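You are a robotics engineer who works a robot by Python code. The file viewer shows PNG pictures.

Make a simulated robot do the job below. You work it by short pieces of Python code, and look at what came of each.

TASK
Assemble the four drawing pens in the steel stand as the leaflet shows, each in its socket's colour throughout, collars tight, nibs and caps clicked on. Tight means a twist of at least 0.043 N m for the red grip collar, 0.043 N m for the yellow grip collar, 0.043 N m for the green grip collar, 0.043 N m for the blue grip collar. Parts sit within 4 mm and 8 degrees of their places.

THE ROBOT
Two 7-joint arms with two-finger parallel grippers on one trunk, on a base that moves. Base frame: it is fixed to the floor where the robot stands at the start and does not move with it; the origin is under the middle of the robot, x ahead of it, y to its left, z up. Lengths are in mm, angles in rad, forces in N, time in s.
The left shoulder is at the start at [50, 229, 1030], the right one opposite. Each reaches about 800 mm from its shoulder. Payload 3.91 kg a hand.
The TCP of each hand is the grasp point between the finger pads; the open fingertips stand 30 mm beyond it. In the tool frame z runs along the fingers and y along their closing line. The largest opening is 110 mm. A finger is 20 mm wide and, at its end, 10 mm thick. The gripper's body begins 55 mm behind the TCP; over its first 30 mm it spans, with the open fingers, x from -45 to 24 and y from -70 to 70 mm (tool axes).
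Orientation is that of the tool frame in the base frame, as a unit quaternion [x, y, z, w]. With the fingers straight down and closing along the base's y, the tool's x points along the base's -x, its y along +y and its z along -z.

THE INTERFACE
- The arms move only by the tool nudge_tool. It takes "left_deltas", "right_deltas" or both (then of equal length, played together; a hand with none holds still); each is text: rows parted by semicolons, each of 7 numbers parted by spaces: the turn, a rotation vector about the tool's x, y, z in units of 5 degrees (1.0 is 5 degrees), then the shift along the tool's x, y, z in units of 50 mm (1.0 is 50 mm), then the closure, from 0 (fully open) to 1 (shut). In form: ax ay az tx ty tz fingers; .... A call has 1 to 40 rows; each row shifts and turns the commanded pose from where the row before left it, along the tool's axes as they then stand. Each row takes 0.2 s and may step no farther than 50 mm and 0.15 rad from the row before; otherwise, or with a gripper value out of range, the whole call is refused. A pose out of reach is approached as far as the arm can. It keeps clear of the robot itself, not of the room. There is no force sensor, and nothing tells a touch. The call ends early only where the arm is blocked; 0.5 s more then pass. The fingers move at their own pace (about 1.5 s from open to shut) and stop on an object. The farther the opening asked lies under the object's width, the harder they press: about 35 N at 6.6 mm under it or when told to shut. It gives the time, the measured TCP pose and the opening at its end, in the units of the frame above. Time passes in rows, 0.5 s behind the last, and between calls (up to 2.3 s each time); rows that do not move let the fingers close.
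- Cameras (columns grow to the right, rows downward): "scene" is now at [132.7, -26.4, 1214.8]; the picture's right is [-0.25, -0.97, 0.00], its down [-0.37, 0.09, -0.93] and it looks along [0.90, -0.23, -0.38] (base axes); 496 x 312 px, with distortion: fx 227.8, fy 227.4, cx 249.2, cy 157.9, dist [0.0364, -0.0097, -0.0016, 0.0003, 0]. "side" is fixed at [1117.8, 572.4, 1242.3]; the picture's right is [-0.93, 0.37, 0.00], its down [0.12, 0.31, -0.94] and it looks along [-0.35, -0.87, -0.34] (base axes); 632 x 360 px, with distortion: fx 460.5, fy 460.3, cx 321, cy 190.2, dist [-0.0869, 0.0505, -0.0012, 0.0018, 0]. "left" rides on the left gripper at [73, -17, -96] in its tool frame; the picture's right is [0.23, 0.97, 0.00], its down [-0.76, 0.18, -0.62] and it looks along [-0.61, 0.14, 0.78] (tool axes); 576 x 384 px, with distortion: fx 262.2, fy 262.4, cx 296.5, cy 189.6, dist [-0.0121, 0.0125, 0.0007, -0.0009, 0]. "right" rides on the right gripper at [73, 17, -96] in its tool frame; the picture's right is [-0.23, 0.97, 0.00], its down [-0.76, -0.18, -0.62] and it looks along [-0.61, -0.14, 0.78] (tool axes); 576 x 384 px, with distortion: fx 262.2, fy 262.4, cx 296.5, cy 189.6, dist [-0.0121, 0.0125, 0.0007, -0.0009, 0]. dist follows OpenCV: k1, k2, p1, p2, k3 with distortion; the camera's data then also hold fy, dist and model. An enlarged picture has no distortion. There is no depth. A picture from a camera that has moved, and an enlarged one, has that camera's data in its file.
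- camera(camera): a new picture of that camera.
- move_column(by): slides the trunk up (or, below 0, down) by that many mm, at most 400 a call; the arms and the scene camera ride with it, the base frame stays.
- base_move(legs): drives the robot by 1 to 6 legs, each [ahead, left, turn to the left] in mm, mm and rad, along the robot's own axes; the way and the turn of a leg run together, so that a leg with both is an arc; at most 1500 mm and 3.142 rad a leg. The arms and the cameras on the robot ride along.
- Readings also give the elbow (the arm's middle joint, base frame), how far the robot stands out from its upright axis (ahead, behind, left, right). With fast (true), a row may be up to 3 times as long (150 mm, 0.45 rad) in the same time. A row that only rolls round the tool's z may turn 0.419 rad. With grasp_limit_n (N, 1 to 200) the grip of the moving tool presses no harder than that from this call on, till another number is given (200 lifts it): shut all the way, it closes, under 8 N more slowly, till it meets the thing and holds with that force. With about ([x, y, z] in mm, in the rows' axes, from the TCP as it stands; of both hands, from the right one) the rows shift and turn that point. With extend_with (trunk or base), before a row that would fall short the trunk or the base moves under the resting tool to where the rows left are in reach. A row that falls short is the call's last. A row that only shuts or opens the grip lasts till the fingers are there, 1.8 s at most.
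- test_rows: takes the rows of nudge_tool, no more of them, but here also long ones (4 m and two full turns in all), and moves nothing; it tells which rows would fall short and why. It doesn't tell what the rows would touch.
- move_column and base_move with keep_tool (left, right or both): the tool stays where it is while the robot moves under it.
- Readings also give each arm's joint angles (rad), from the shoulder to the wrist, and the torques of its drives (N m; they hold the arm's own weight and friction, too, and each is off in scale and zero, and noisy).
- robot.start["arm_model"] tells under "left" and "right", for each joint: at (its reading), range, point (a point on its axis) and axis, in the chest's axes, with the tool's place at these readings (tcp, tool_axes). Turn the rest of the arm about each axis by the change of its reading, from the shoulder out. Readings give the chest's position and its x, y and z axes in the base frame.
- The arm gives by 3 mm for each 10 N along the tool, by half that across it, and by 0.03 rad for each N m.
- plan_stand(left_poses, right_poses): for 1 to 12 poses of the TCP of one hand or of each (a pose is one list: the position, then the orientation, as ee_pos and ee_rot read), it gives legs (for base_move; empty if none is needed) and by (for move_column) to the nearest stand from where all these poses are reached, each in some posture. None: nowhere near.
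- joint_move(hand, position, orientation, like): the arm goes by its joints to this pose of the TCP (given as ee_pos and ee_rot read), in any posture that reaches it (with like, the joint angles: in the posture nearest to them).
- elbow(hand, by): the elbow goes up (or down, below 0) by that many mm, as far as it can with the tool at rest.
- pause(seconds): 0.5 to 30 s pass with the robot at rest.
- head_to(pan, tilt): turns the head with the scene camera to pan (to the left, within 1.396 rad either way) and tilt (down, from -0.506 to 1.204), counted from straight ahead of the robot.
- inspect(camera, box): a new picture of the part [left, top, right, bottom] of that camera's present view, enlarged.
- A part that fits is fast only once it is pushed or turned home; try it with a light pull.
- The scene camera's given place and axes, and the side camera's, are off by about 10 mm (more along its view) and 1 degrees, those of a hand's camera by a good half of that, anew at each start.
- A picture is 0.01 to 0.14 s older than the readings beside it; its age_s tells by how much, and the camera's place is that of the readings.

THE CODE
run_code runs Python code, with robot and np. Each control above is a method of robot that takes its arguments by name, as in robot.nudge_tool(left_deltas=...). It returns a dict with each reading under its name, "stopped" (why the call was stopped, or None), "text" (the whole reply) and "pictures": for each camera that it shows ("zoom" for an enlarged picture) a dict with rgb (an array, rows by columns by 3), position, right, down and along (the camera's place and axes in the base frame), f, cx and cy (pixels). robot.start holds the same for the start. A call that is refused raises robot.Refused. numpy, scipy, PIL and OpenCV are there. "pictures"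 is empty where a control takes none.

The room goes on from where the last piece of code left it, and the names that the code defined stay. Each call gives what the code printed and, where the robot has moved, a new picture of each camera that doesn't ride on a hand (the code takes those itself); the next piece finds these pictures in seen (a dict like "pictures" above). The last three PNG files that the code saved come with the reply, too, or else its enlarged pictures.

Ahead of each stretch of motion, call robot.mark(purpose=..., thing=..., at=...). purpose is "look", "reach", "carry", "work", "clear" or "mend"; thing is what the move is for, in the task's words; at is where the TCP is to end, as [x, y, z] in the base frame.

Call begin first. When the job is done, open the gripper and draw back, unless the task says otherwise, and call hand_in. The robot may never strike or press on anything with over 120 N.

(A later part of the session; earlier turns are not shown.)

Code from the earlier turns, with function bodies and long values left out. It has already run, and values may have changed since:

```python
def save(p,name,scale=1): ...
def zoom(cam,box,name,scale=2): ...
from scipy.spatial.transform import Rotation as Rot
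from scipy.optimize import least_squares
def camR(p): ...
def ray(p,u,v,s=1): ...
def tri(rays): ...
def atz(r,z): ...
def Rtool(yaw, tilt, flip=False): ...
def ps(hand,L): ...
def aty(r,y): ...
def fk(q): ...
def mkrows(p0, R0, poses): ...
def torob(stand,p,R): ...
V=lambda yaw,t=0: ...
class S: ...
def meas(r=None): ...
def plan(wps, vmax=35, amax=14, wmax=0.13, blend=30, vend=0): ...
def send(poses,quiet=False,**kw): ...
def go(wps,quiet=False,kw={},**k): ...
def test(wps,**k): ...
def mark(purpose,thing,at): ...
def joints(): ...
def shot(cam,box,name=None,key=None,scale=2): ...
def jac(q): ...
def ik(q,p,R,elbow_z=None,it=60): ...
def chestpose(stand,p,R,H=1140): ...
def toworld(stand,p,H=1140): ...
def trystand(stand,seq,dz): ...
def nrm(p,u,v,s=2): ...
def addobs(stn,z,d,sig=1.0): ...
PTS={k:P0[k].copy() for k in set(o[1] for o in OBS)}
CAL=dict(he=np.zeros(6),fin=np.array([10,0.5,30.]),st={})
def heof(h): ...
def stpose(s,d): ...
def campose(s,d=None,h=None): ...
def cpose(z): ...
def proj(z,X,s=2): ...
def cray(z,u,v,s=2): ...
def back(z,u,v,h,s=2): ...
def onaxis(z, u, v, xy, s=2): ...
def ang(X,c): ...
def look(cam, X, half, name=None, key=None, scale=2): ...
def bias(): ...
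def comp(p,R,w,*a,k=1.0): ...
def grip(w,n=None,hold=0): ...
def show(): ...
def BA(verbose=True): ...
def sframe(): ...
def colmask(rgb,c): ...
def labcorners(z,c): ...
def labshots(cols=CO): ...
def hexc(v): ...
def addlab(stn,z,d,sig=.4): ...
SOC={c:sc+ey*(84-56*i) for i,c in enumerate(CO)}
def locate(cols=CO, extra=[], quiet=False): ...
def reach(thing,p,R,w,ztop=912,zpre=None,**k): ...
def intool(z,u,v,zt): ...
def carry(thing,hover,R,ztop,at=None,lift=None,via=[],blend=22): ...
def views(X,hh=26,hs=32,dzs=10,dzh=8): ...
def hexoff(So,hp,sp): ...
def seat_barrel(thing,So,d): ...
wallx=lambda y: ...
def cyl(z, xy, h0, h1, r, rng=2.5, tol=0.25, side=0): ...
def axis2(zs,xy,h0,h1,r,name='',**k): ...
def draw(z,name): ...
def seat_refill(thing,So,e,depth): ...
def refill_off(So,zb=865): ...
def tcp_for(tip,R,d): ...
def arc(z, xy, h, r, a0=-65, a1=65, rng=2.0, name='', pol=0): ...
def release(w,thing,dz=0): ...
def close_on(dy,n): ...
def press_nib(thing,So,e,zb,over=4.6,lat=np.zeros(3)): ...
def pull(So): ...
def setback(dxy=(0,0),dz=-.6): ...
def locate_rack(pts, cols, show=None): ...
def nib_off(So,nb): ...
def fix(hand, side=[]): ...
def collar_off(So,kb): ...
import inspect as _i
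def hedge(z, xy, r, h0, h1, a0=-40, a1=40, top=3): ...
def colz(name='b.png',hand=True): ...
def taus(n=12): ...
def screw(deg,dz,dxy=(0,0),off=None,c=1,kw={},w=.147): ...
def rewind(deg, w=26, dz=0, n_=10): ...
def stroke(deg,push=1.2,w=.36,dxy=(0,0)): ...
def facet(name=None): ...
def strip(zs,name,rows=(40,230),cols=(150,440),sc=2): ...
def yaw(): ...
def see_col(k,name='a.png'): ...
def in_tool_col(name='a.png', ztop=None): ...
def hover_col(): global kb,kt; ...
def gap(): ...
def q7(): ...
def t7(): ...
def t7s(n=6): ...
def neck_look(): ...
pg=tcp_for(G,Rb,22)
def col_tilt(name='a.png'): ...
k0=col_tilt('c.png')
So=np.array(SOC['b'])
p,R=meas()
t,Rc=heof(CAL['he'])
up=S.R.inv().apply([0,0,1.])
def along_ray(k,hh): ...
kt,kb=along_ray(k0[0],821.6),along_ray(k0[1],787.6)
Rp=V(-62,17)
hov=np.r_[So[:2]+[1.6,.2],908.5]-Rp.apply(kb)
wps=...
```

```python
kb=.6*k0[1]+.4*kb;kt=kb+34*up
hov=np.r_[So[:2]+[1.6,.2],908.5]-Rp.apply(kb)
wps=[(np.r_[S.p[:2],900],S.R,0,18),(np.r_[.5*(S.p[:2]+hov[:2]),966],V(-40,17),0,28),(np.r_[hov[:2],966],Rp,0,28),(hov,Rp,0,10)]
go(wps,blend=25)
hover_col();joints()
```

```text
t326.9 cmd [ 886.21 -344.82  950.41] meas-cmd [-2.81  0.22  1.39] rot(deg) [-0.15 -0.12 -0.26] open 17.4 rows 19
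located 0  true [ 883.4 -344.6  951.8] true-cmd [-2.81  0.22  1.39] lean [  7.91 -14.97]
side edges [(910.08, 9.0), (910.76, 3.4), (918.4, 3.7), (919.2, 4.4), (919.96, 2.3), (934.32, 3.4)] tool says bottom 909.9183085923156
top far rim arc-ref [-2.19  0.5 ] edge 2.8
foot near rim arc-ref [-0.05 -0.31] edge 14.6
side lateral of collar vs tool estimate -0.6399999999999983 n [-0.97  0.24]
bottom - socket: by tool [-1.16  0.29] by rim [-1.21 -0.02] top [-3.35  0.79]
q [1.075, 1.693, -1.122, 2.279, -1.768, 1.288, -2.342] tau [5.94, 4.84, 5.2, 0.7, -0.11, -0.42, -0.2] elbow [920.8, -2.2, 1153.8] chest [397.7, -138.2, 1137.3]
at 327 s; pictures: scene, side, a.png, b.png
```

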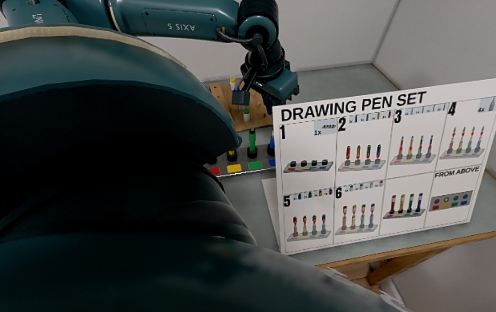

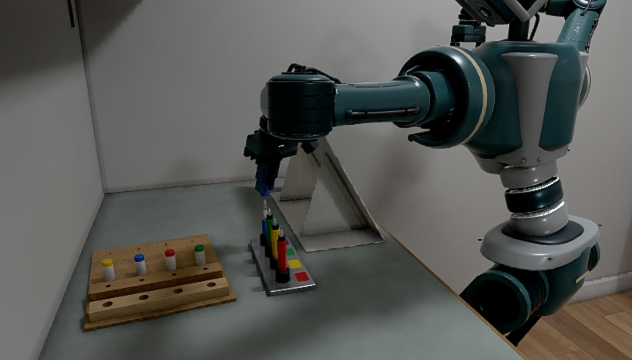

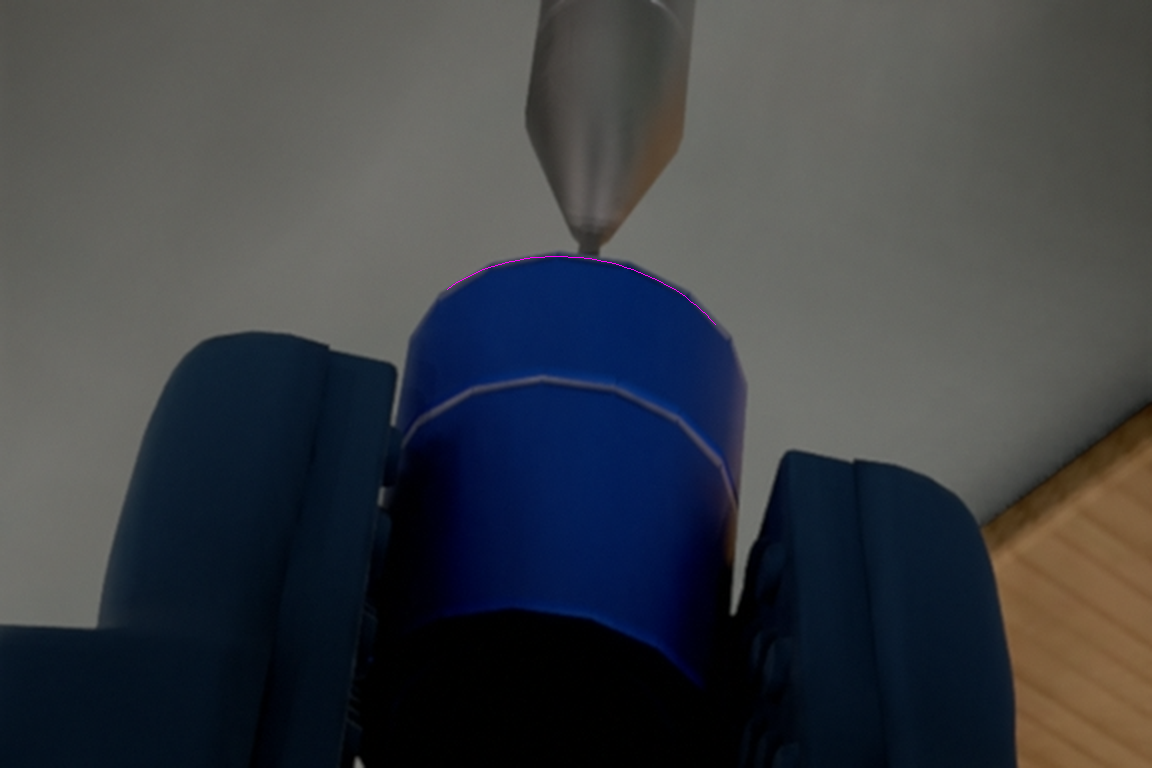

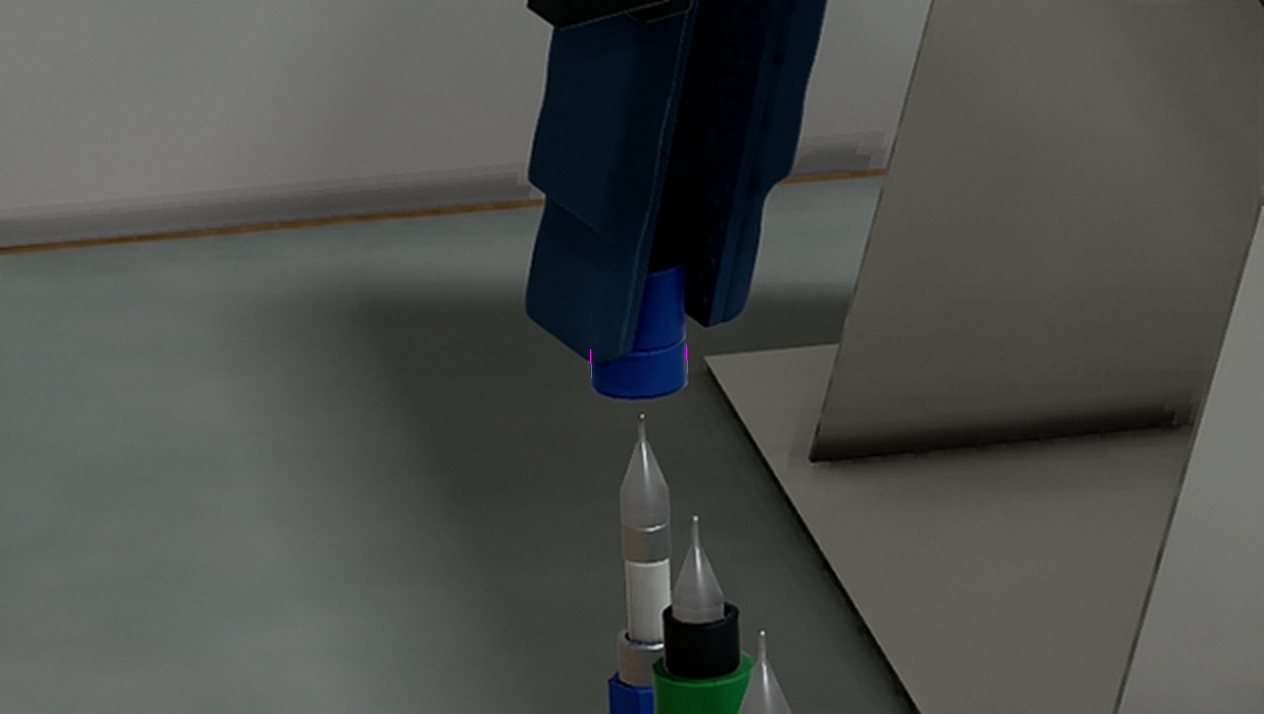

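```python
def rel_fit(kb,show=True):
    # collar's bottom against the neck, from hand and side cameras
    p0,R0=meas();t,Rc=heof(CAL['he']);X0=p0+R0.apply(kb)
    zn=look('left',np.r_[So[:2],850],20);zc=look('left',X0,18);zs=look('side',np.r_[So[:2],.5*(X0[2]+850)],20)
    a=arc(zn,So,851.7,6.0,-60,60,name='neck foot',rng=3)
    b=arc(zc,X0,X0[2]+8.4,8.9,-50,50,name='collar line',rng=1.5,pol=0)
    b=arc(zc,X0,X0[2]+.1,8.9,-50,50,name='collar rim',rng=1.5)
    ns=cyl(zs,So,853.5,858,5.95,tol=.01,side=-1);nn=cyl(zs,So,877,881,4.5,tol=.15);cs=cyl(zs,X0,X0[2]+1,X0[2]+4,8.9,tol=.1)
    e=hedge(zs,X0,8.9,X0[2]-3,X0[2]+3,top=1)[0][0]
    print('side laterals from socket axis: neck %.2f nib %.2f collar %.2f'%(ns[4],nn[4],cs[1]-cs[0]@So[:2]),'bottom',e)
    un=nrm(zn,*proj(zn,np.r_[a,851.7]));uc=nrm(zc,*proj(zc,np.r_[b,X0[2]+.1]))
    Xs=np.r_[X0[:2]+cs[0]*cs[4],e];Cs,_=cpose(zs);ds=(Xs-Cs)/np.linalg.norm(Xs-Cs)
    def res(v):
        p=p0+v[:3];C=p+R0.apply(t);M=(R0*Rc).as_matrix();X=X0+v[3:6];N=np.r_[So[:2]+v[6:8],851.7]
        f=lambda Y:(M.T@(Y-C))[:2]/(M.T@(Y-C))[2]
        return np.r_[(f(N)-un)/.001,(f(X+[0,0,.1])-uc)/.001,np.cross(X-Xs,ds)/.15,(R0.inv().apply(X-p)-kb)/[.8,.2,1.],v[:3]/1.2,v[6:8]/.25,(ns[0]@v[6:8]-ns[4])/.25]
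    s=least_squares(res,np.zeros(8));v=s.x;X=X0+v[3:6];S.tp,S.tR=p0+v[:3],R0
    print('true-cmd',S.tp-S.p,'kb',R0.inv().apply(X-S.tp),'neck',v[6:8],'collar-neck',X[:2]-So[:2]-v[6:8],'bottom',X[2],'cost',s.cost)
    if show: draw(zn,'a.png');draw(zc,'c.png');draw(zs,'b.png')
    return X[:2]-So[:2]-v[6:8],X[2],R0.inv().apply(X-S.tp)
off,zb,kb2=rel_fit(kb)
```

```text
neck foot arc-ref [-1.   -0.19] edge 9.6
collar line arc-ref [ 0.25 -0.39] edge 16.5
collar rim arc-ref [ 0.   -0.38] edge 15.5
side laterals from socket axis: neck 0.12 nib 0.44 collar 0.56 bottom 910.08
true-cmd [-2.03  0.5   1.49] kb [ 4.47 -0.17 42.27] neck [-0.12  0.02] collar-neck [-0.33  0.38] bottom 910.1990102285351 cost 0.8094882675520089
at 327 s; pictures: a.png, c.png, b.png
```

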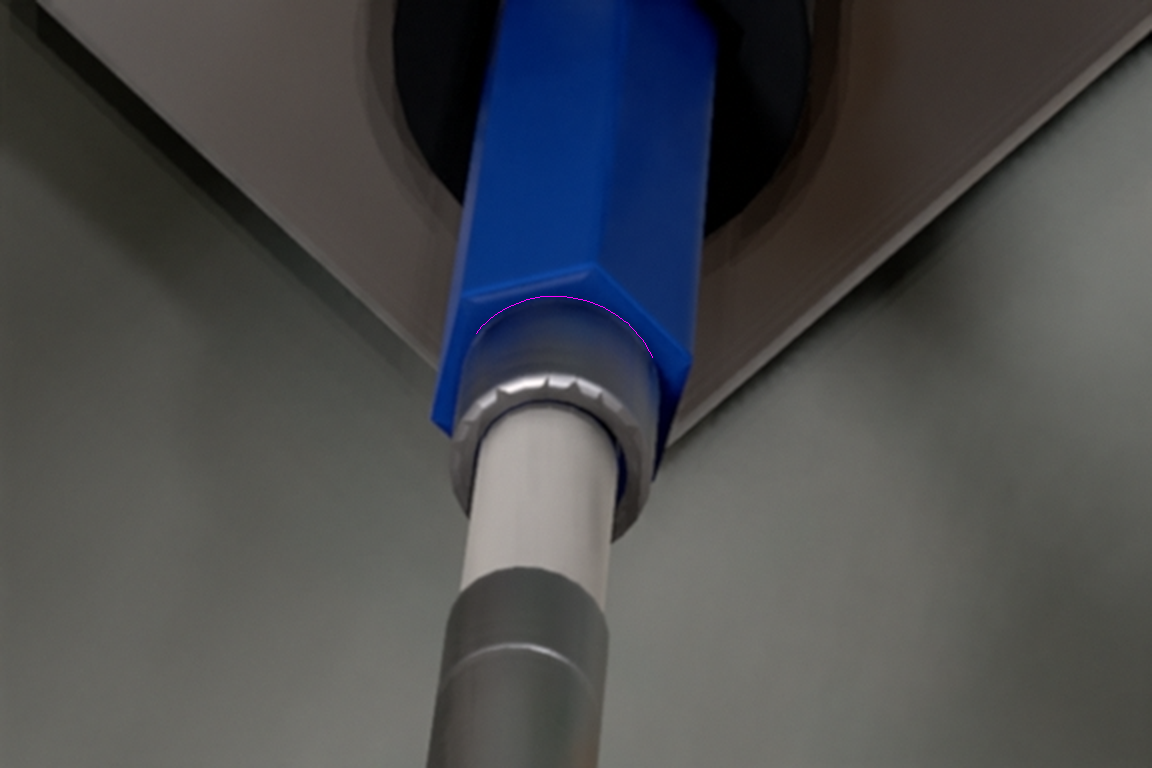

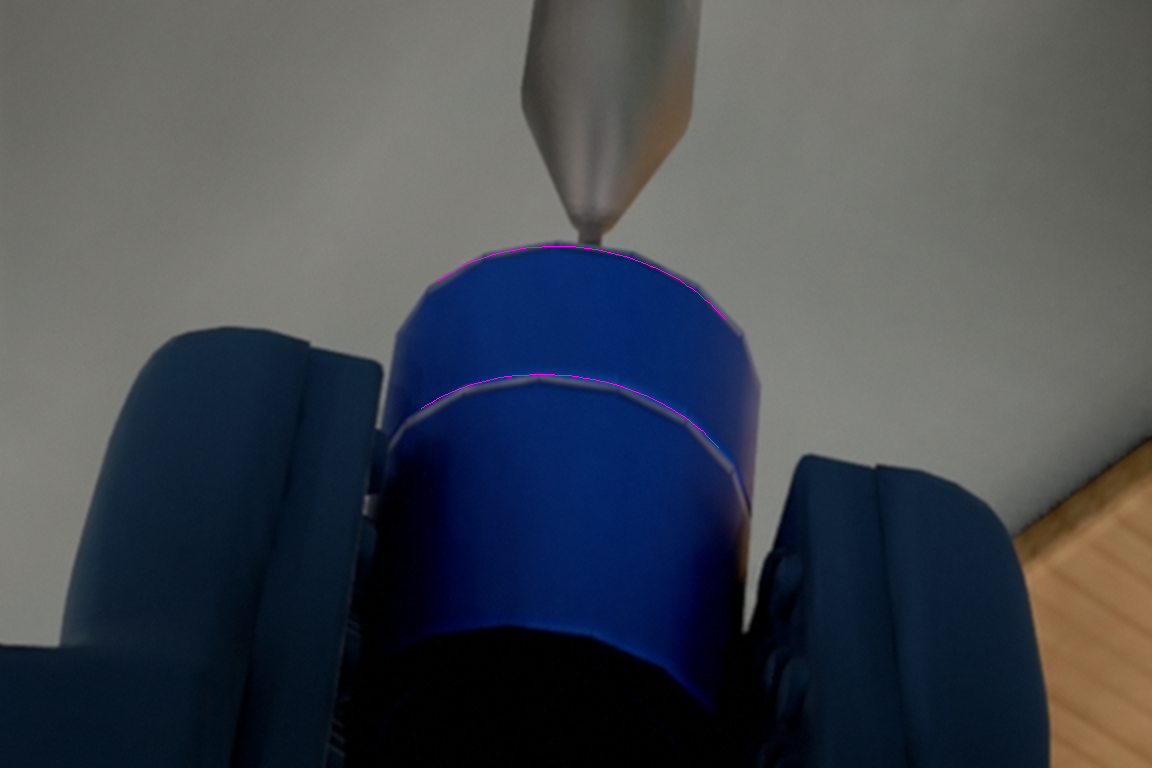

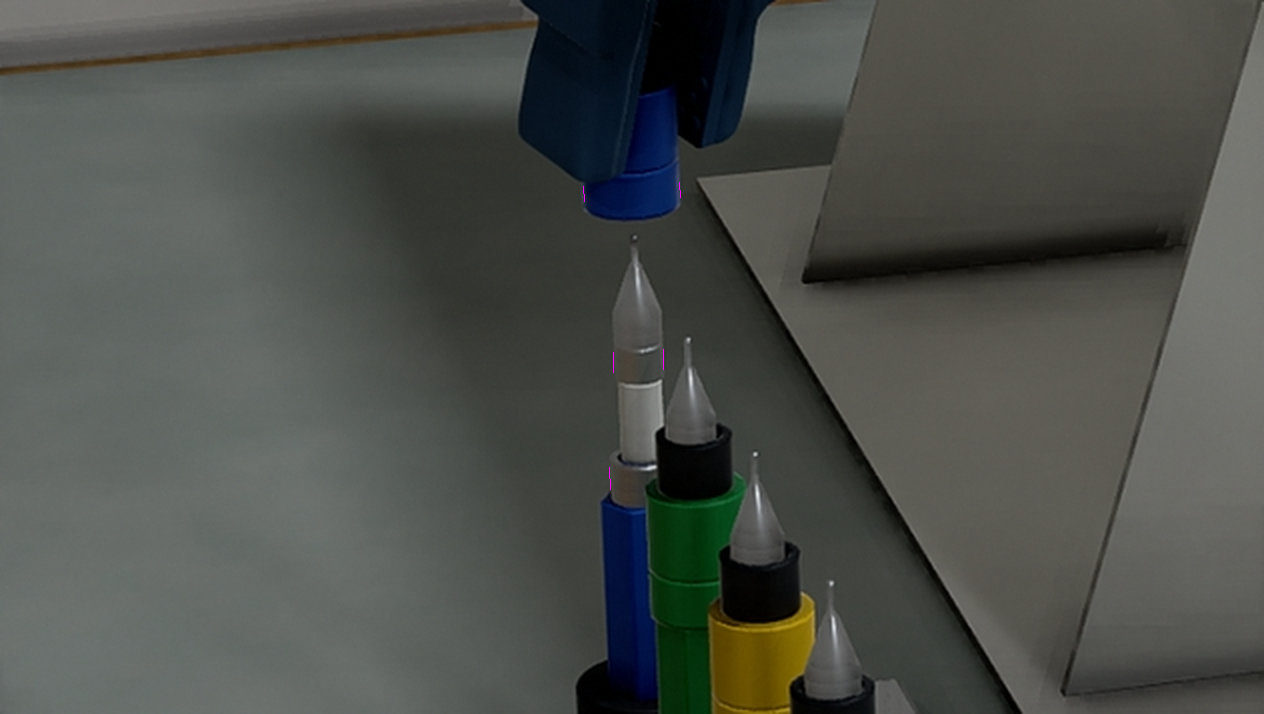

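```python
kb=kb2
p=S.p+[.5,-.35,0]
go([(p+[0,0,-5],S.R,0,8),(p+[0,0,-(zb-862.3)],S.R,0,9)],amax=5,blend=2)
off,zb,kb2=rel_fit(kb);joints()
```

```text
t328.8 cmd [ 886.71 -345.17  902.51] meas-cmd [-2.91  0.67  1.19] rot(deg) [ 0.13  0.13 -0.21] open 17.4 rows 8
neck foot arc-ref [-2.04  1.11] edge 16.4
collar line arc-ref [ 0.27 -0.17] edge 17.0
collar rim arc-ref [ 0.21 -0.07] edge 15.5
side laterals from socket axis: neck 1.74 nib 2.16 collar -0.57 bottom 861.51
true-cmd [-1.7  -0.28  0.81] kb [ 4.26 -0.07 42.63] neck [-0.91  0.33] collar-neck [ 1.36 -1.08] bottom 861.2765061294219 cost 14.18654296830153
q [0.983, 1.669, -1.208, 2.26, -1.899, 1.157, -2.299] tau [6.15, 5.69, 5.07, 1.46, -0.19, -0.36, -0.11] elbow [922.4, -11.6, 1148.3] chest [397.7, -138.2, 1137.3]
at 329 s; pictures: scene, side, a.png, c.png, b.png
```

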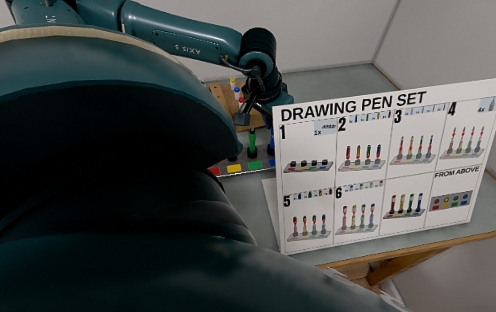

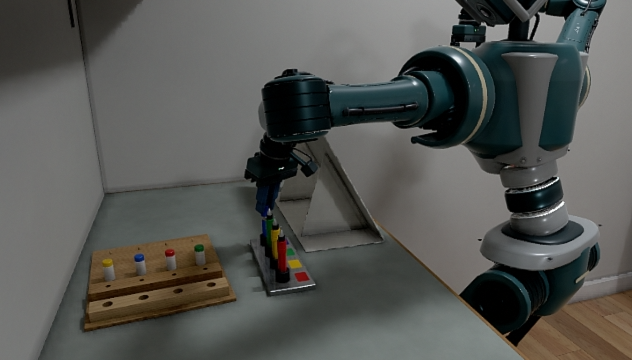

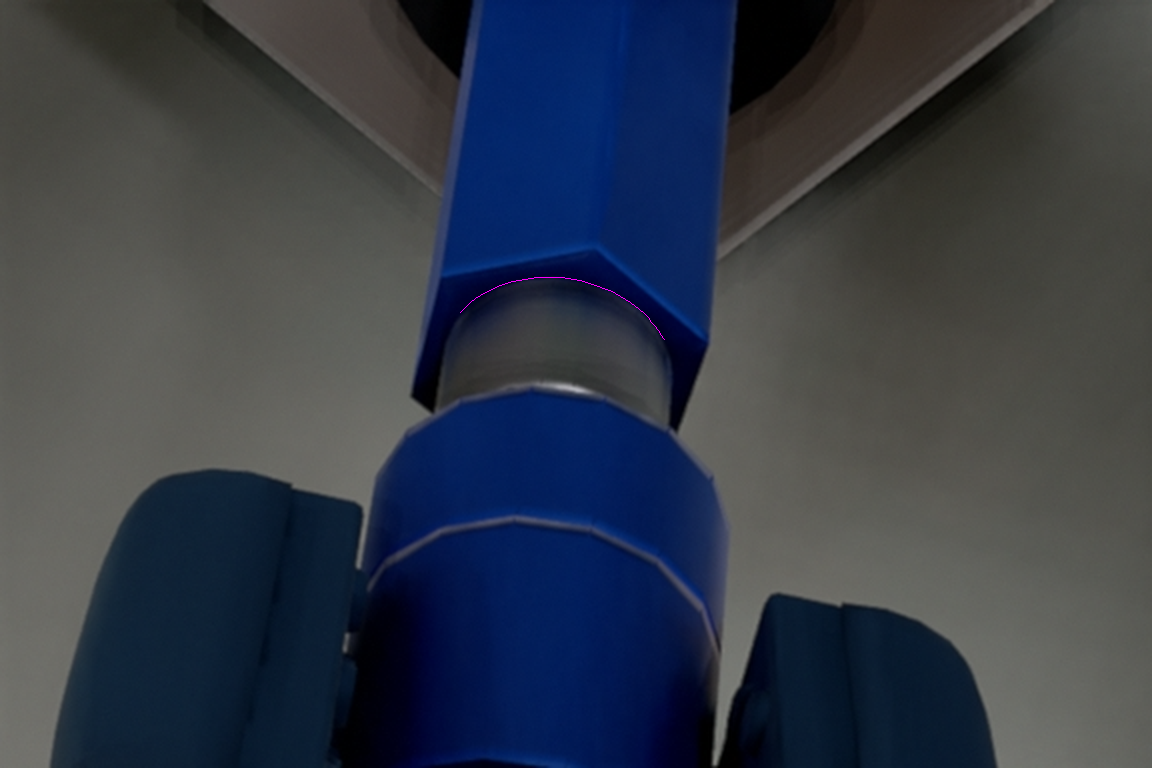

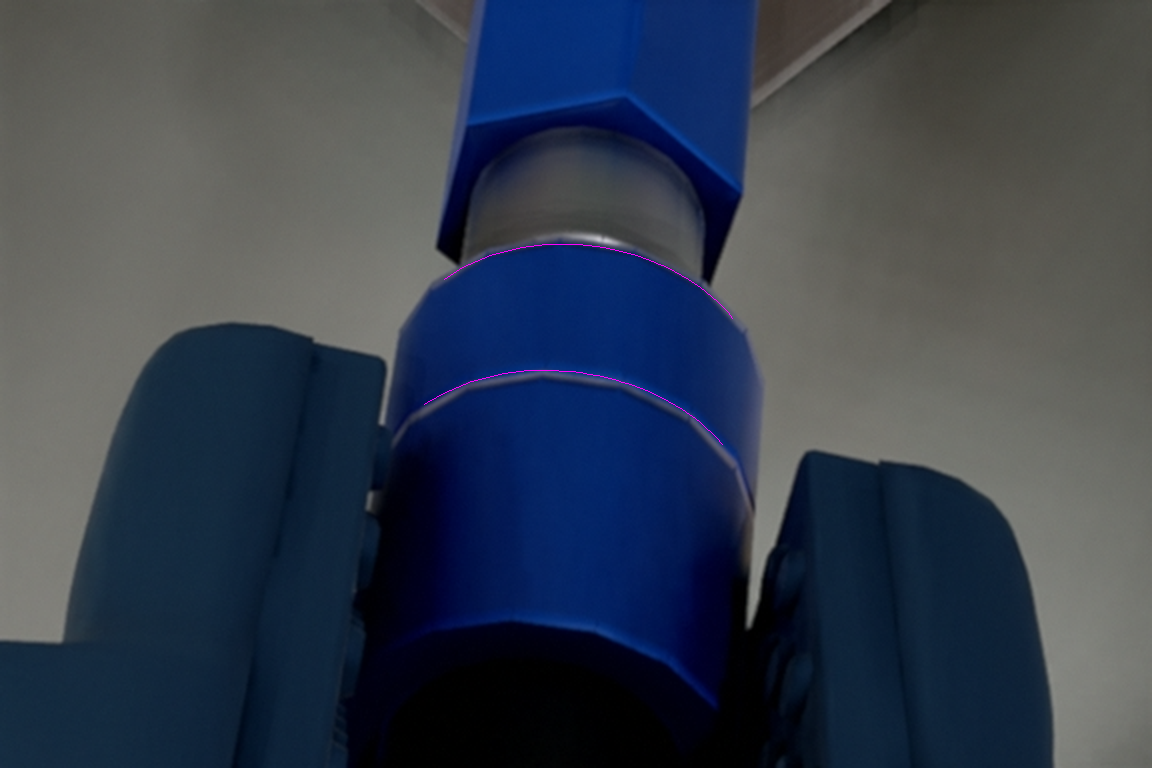

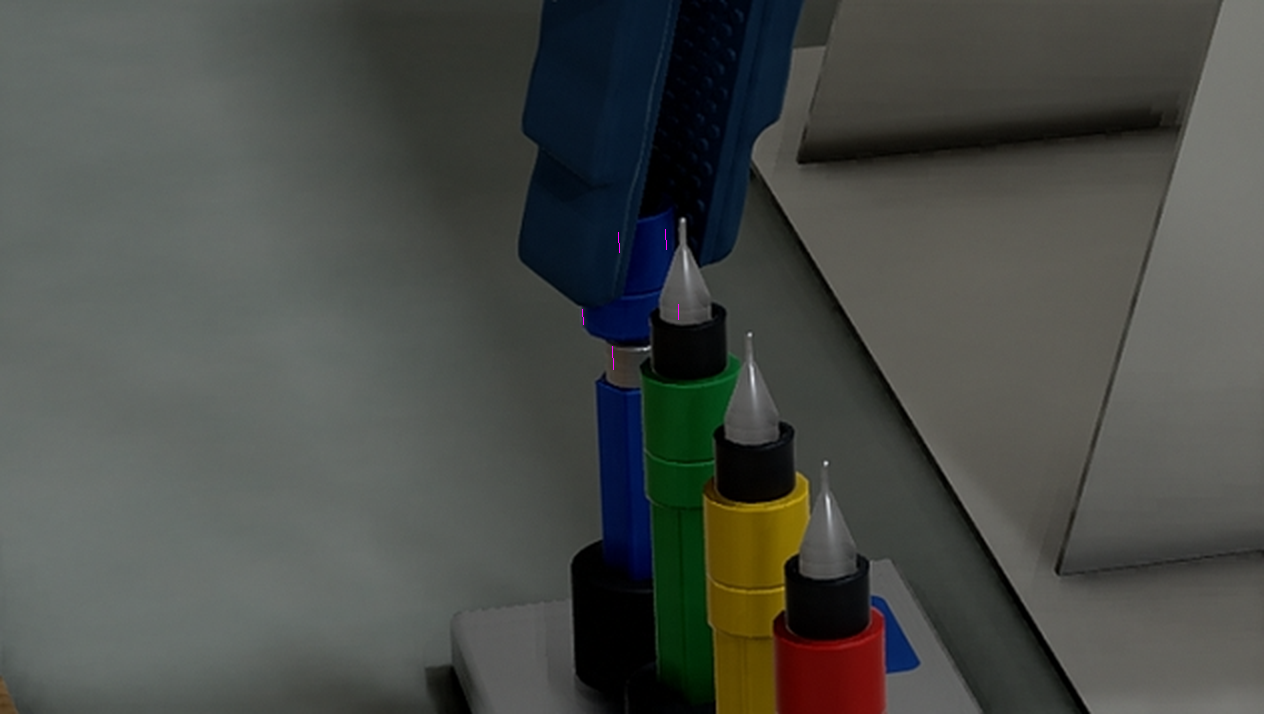

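```python
src=_i.getsource(rel_fit).replace("ns=cyl(zs,So,853.5,858,5.95,tol=.01,side=-1)","ns=cyl(zs,So,853.5,858,5.95,rng=.7,tol=.01,side=-1)").replace("cs=cyl(zs,X0,X0[2]+1,X0[2]+4,8.9,tol=.1)","cs=cyl(zs,X0,X0[2]+1,X0[2]+4,8.9,tol=.01,side=-1)").replace('def rel_fit','def rel_fit2')
exec(src)
off,zb,kb2=rel_fit2(kb)
```

```text
neck foot arc-ref [-2.04  1.11] edge 17.0
collar line arc-ref [ 0.27 -0.17] edge 16.4
collar rim arc-ref [ 0.22 -0.07] edge 15.0
side laterals from socket axis: neck 0.68 nib 2.24 collar -0.57 bottom 861.51
true-cmd [-1.44 -0.14  0.94] kb [ 4.4  -0.1  42.53] neck [-0.49  0.29] collar-neck [ 1.09 -0.76] bottom 861.4672663525041 cost 6.532006280315219
at 329 s; pictures: a.png, c.png, b.png
```

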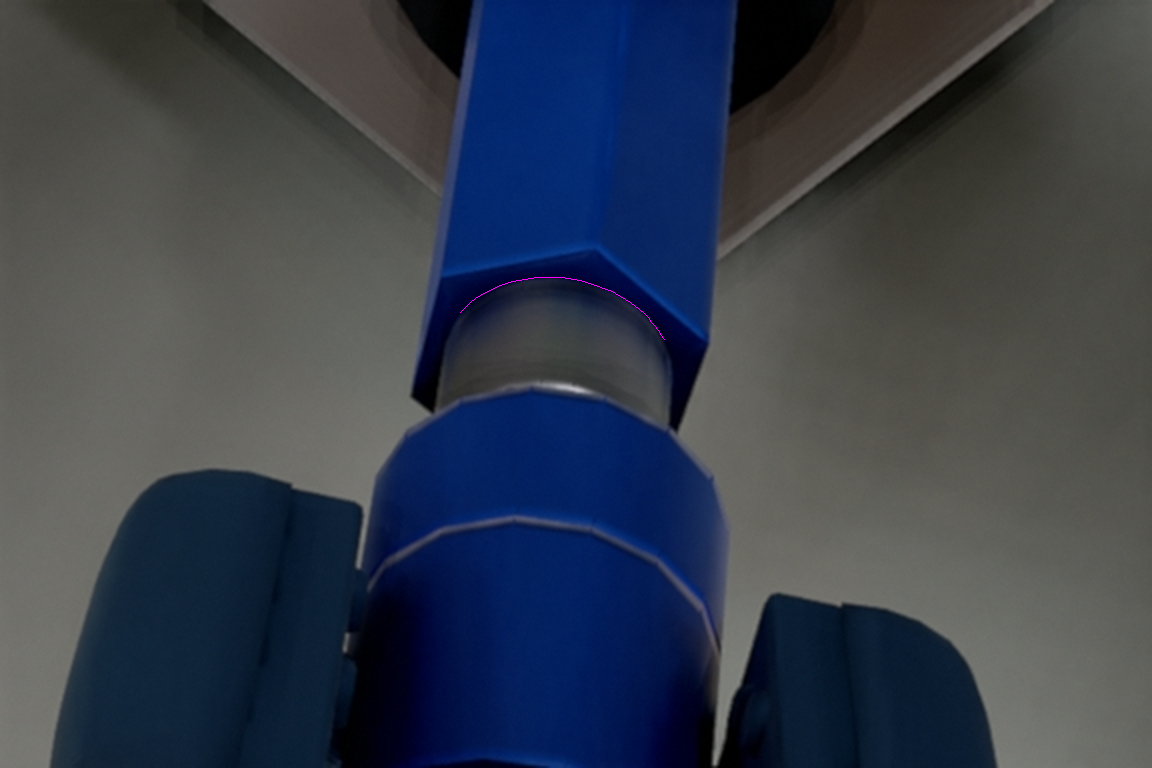

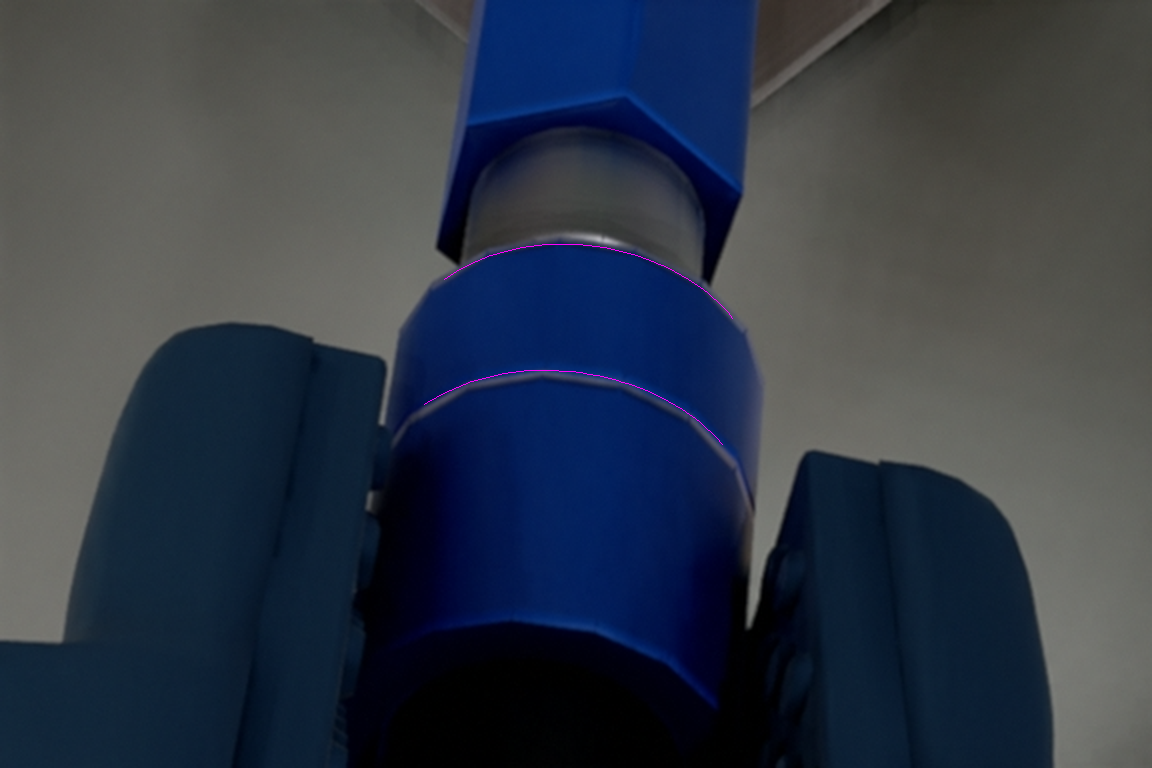

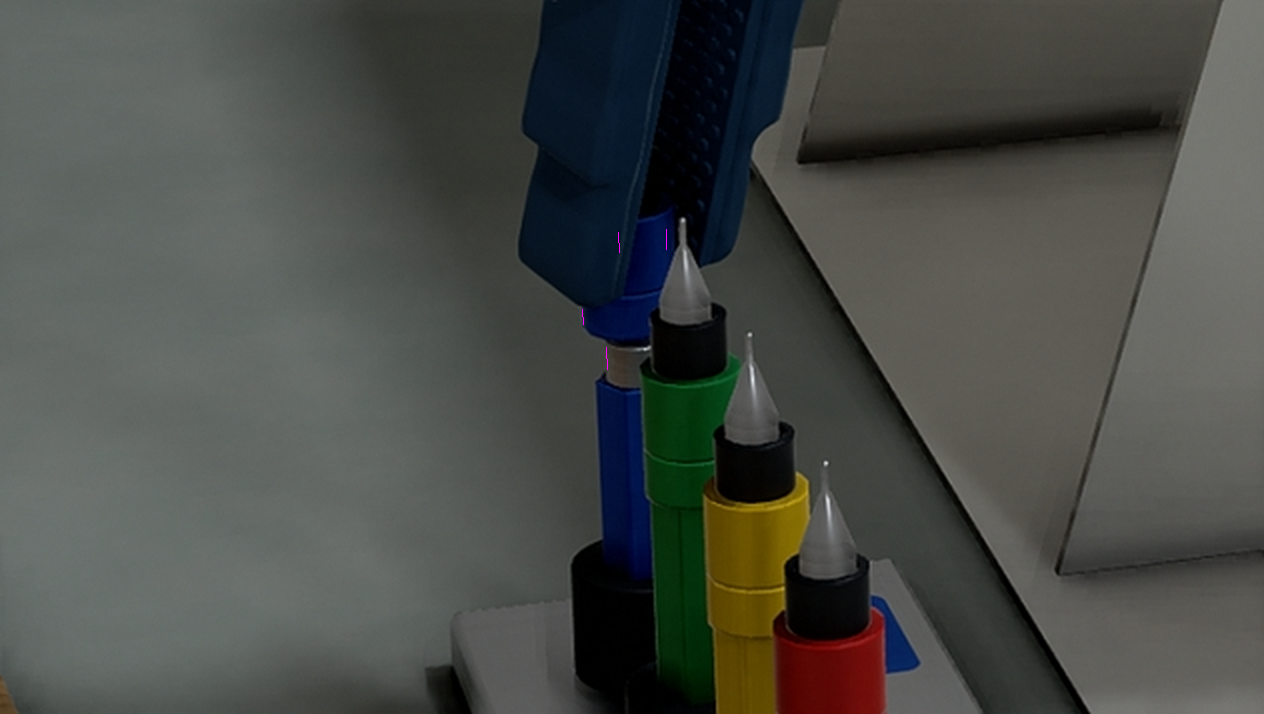

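```python
kb=kb2
p=S.p+[-.95,.65,0]
go([(p+[0,0,-.3],S.R,0,1.5),(p+[0,0,-7.3],S.R,0,2.5)],amax=2,blend=.3)
print(gap());joints()
S.h=look('left',np.r_[So[:2],858],20,'a.png');save(S.s,'b.png',2)
```

```text
t330.0 cmd [ 885.76 -344.52  895.21] meas-cmd [-1.76 -1.18  1.59] rot(deg) [ 0.13  0.13 -0.21] open 17.4 rows 5
([(853.0, 3.2), (853.6, 2.8)], [(878.72, 1.5), (879.56, 2.6)])
q [0.967, 1.663, -1.222, 2.258, -1.922, 1.14, -2.286] tau [6.46, 6.22, 5.13, 1.7, -0.03, -0.24, -0.15] elbow [923.3, -11.1, 1145.8] chest [397.6, -138.1, 1137.3]
at 330 s; pictures: scene, side, a.png, b.png
```

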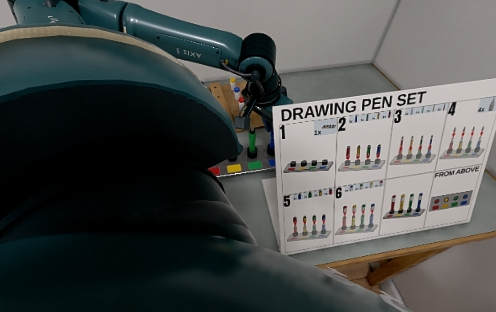

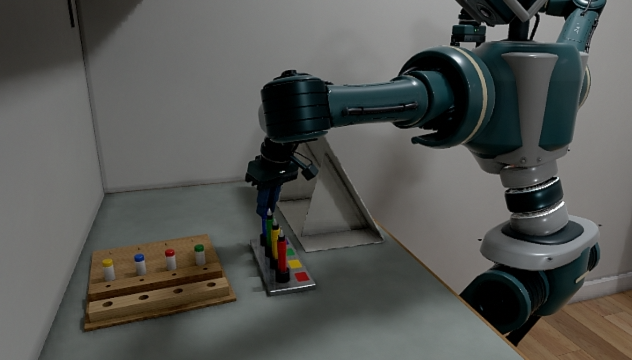

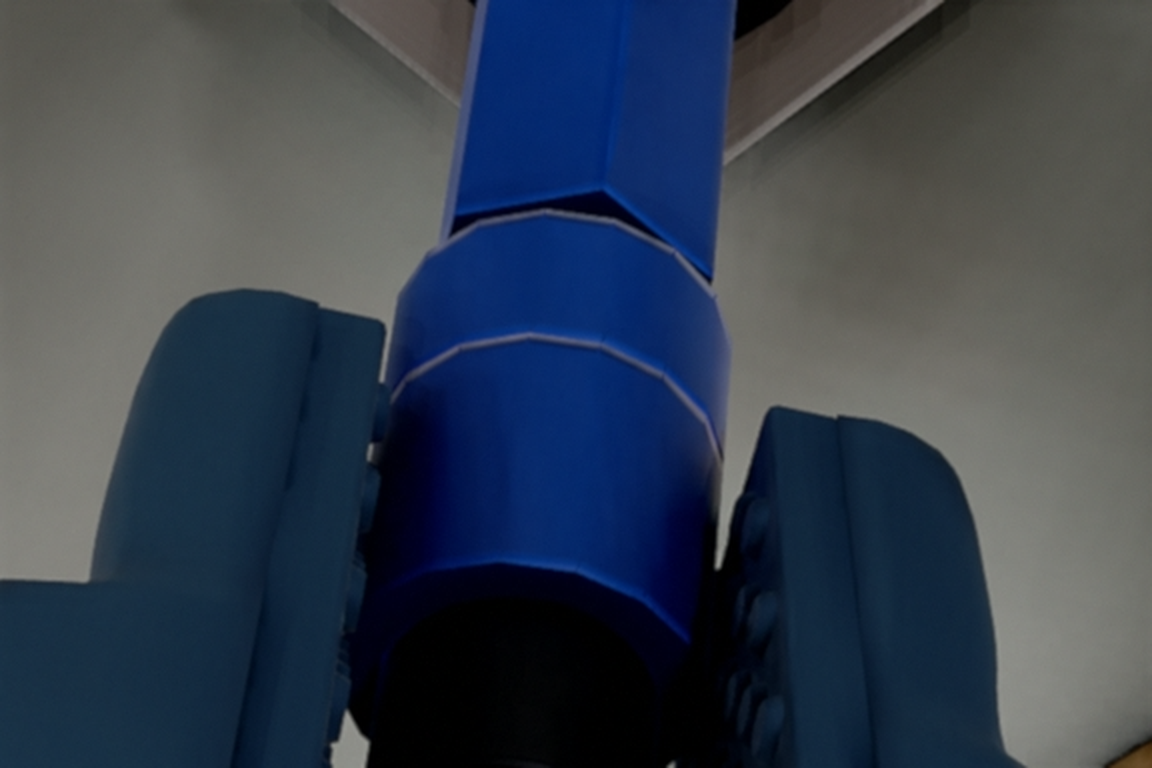

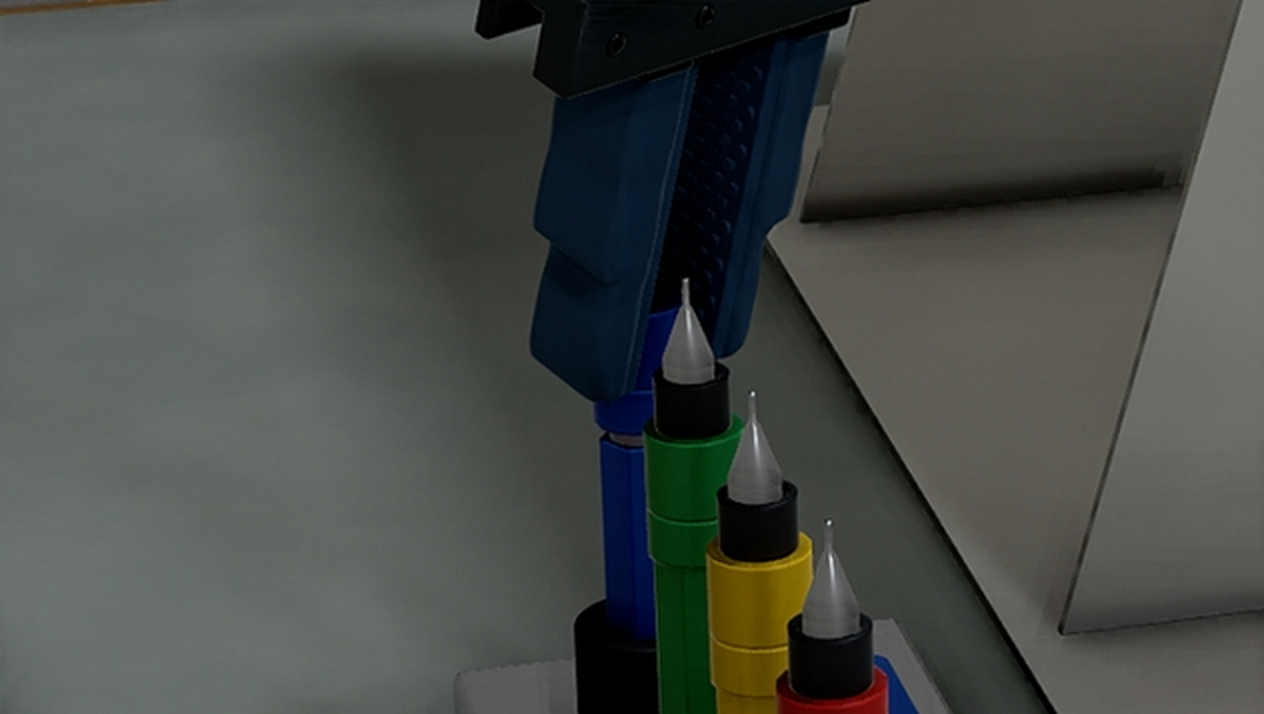

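```python
pv=np.r_[So[:2]+[1.6,0],893.8]
mark('work','blue grip collar',pv)
send([(S.p,S.R,1-27/110)],quiet=True)
ps=plan([(pv,V(-52),27,10)],amax=6,wmax=.12)
tot=np.radians(140);n=7;st=np.ones(n);st[0]=st[-1]=.5;u=np.cumsum(st)/st.sum()
ps+=[(pv,Rot.from_rotvec([0,0,tot*t])*V(-52),1-27/110) for t in u]
print(len(ps),robot.test_rows(left_deltas=mkrows(S.p,S.R,ps))['text'])
send(ps)
kt=np.array([0,0,6.]);kb=kt+[0,0,34]
colz();print(gap());joints();print(S.tp[:2]-So[:2])
```

```text
12 every row is in reach
t333.6 cmd [ 889.92 -352.06  893.8 ] meas-cmd [-1.92  0.26  1.7 ] rot(deg) [-0.08  0.08  0.06] open 27.4 rows 12
located 6 rms 0.24 true [ 888.35 -351.55  895.16] true-cmd [-1.57  0.51  1.36] lean [-0.09 -0.11]
collar edges [(852.76, 2.9), (853.48, 2.9), (855.12, 4.7), (863.4, 3.2), (864.12, 4.5), (878.36, 4.7), (879.2, 9.3)]  tool says bottom 855.16
([(852.76, 3.0), (855.12, 4.7)], [(878.36, 4.7), (879.2, 9.1)])
q [0.929, 1.477, -1.07, 2.033, -1.681, 1.471, 0.188] tau [8.5, 6.0, 5.82, 1.71, 0.12, -0.09, -0.12] elbow [936.2, -58.2, 1117.7] chest [397.7, -138.2, 1137.3]
[0.03 0.51]
at 334 s; pictures: scene, side, b.png, a.png
```

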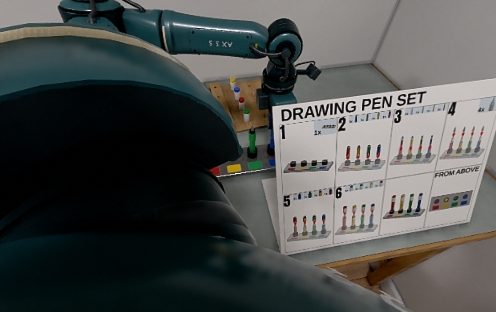

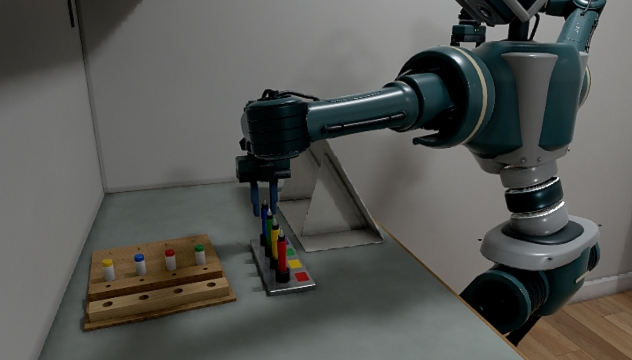

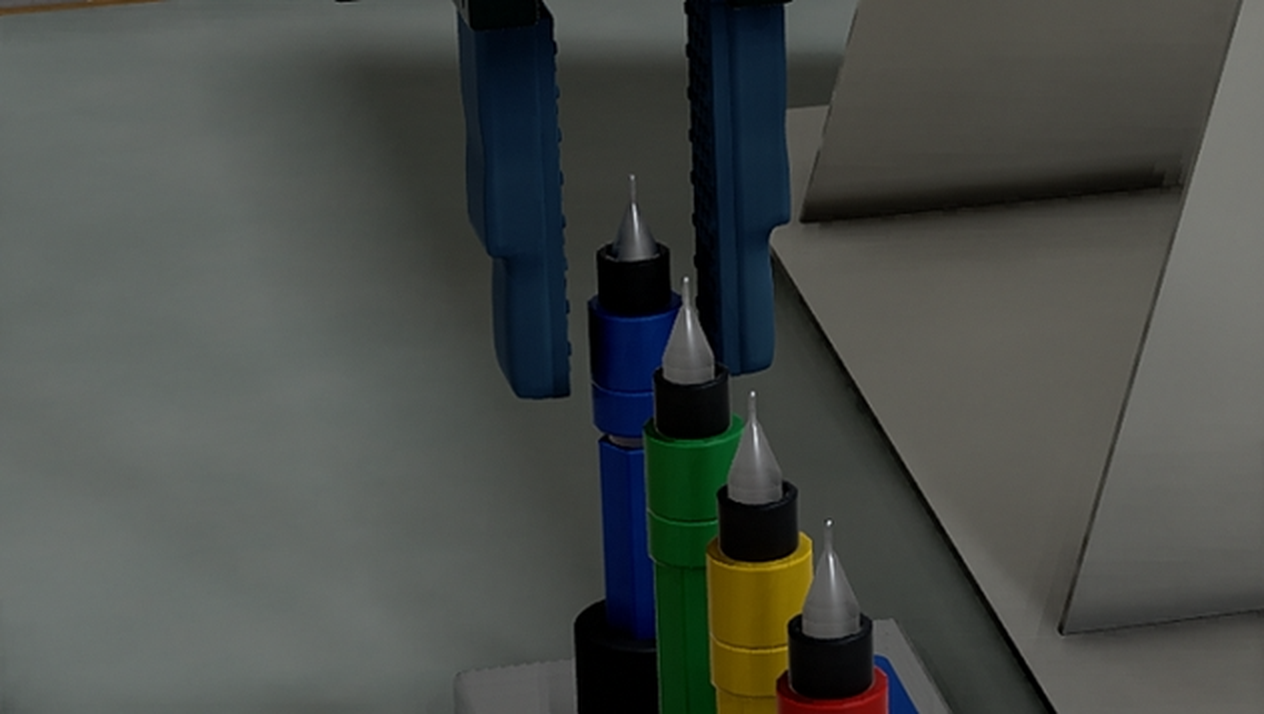

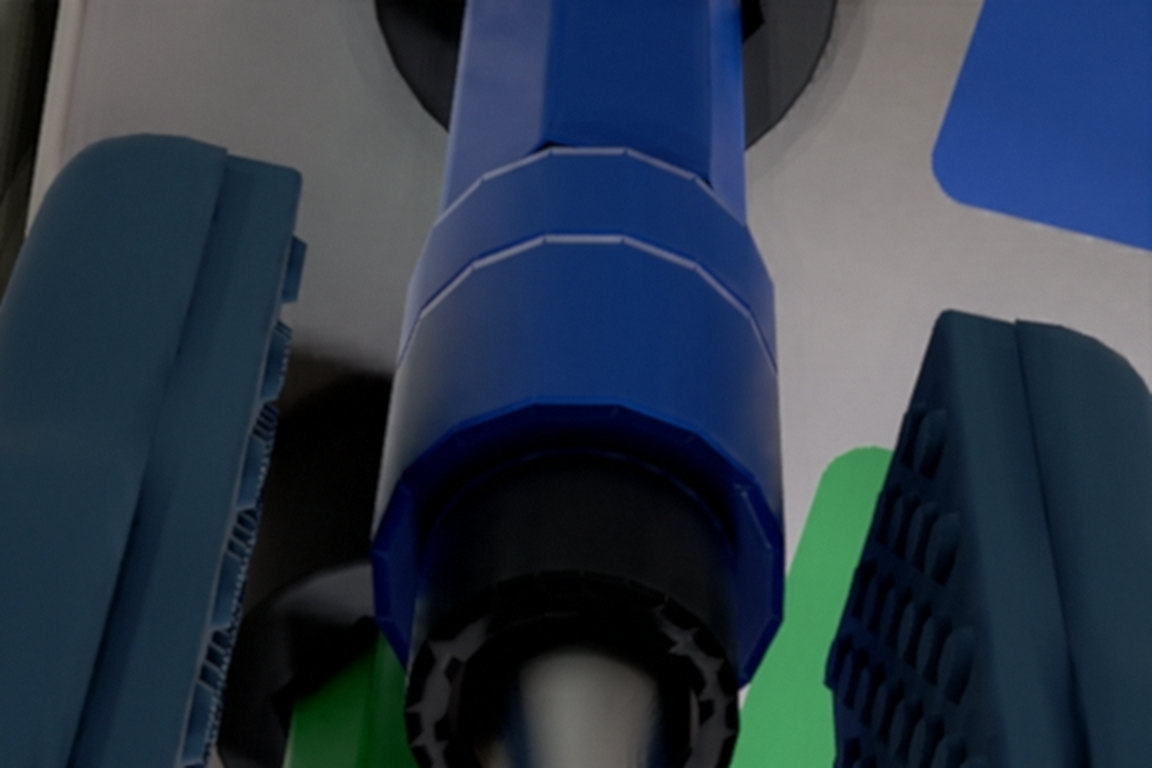

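```python
send([(S.p+[0,-.3,0],S.R,1)],grasp_limit_n=10)
stroke(np.degrees(q7()+2.9),1.2,w=.4);print(gap(),q7(),t7())
rewind(333);print(gap(),q7(),t7())
stroke(333,1.0,w=.4);print(gap(),q7(),t7())
colz();joints()
```

```text
t334.7 cmd [ 889.92 -352.36  893.8 ] meas-cmd [-2.02  0.46  1.7 ] rot(deg) [-0.08  0.08  0.06] open 16.5 rows 1
t337.3 cmd [ 889.92 -352.36  892.6 ] meas-cmd [-2.02  0.86  1.2 ] rot(deg) [ 0.   -0.16 -0.58] open 16.5 rows 10
([(852.76, 3.2), (854.64, 4.0)], [(877.88, 4.9), (878.76, 8.9)]) -2.906 -0.2
t342.2 cmd [ 889.92 -352.36  892.6 ] meas-cmd [-2.52  1.06  1.6 ] rot(deg) [-0.1  -0.06 -0.22] open 17.3 rows 19
([(852.8, 3.2), (854.68, 3.7)], [(877.92, 4.4), (878.76, 8.8)]) 2.913 -0.14
t346.0 cmd [ 889.92 -352.36  891.6 ] meas-cmd [-2.12  1.06  1.2 ] rot(deg) [ 0.    0.   -0.26] open 17.3 rows 17
([(852.84, 4.2), (853.8, 1.7)], [(877.0, 5.3), (877.8, 8.8)]) -2.902 -0.18
located 4 rms 0.29 true [ 888.58 -352.11  892.99] true-cmd [-1.34  0.26  1.39] lean [0. 0.]
collar edges [(852.84, 4.2), (853.84, 1.7), (862.04, 3.3), (862.76, 4.8), (877.0, 5.3), (877.8, 8.6), (889.0, 8.2)]  tool says bottom 852.99
q [0.833, 1.471, -0.976, 2.035, -1.695, 1.475, -2.902] tau [7.95, 6.76, 5.81, 1.76, 0.05, -0.14, -0.18] elbow [936.3, -54.7, 1113.8] chest [397.7, -138.2, 1137.9]
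at 346 s; pictures: scene, side, b.png, a.png
```

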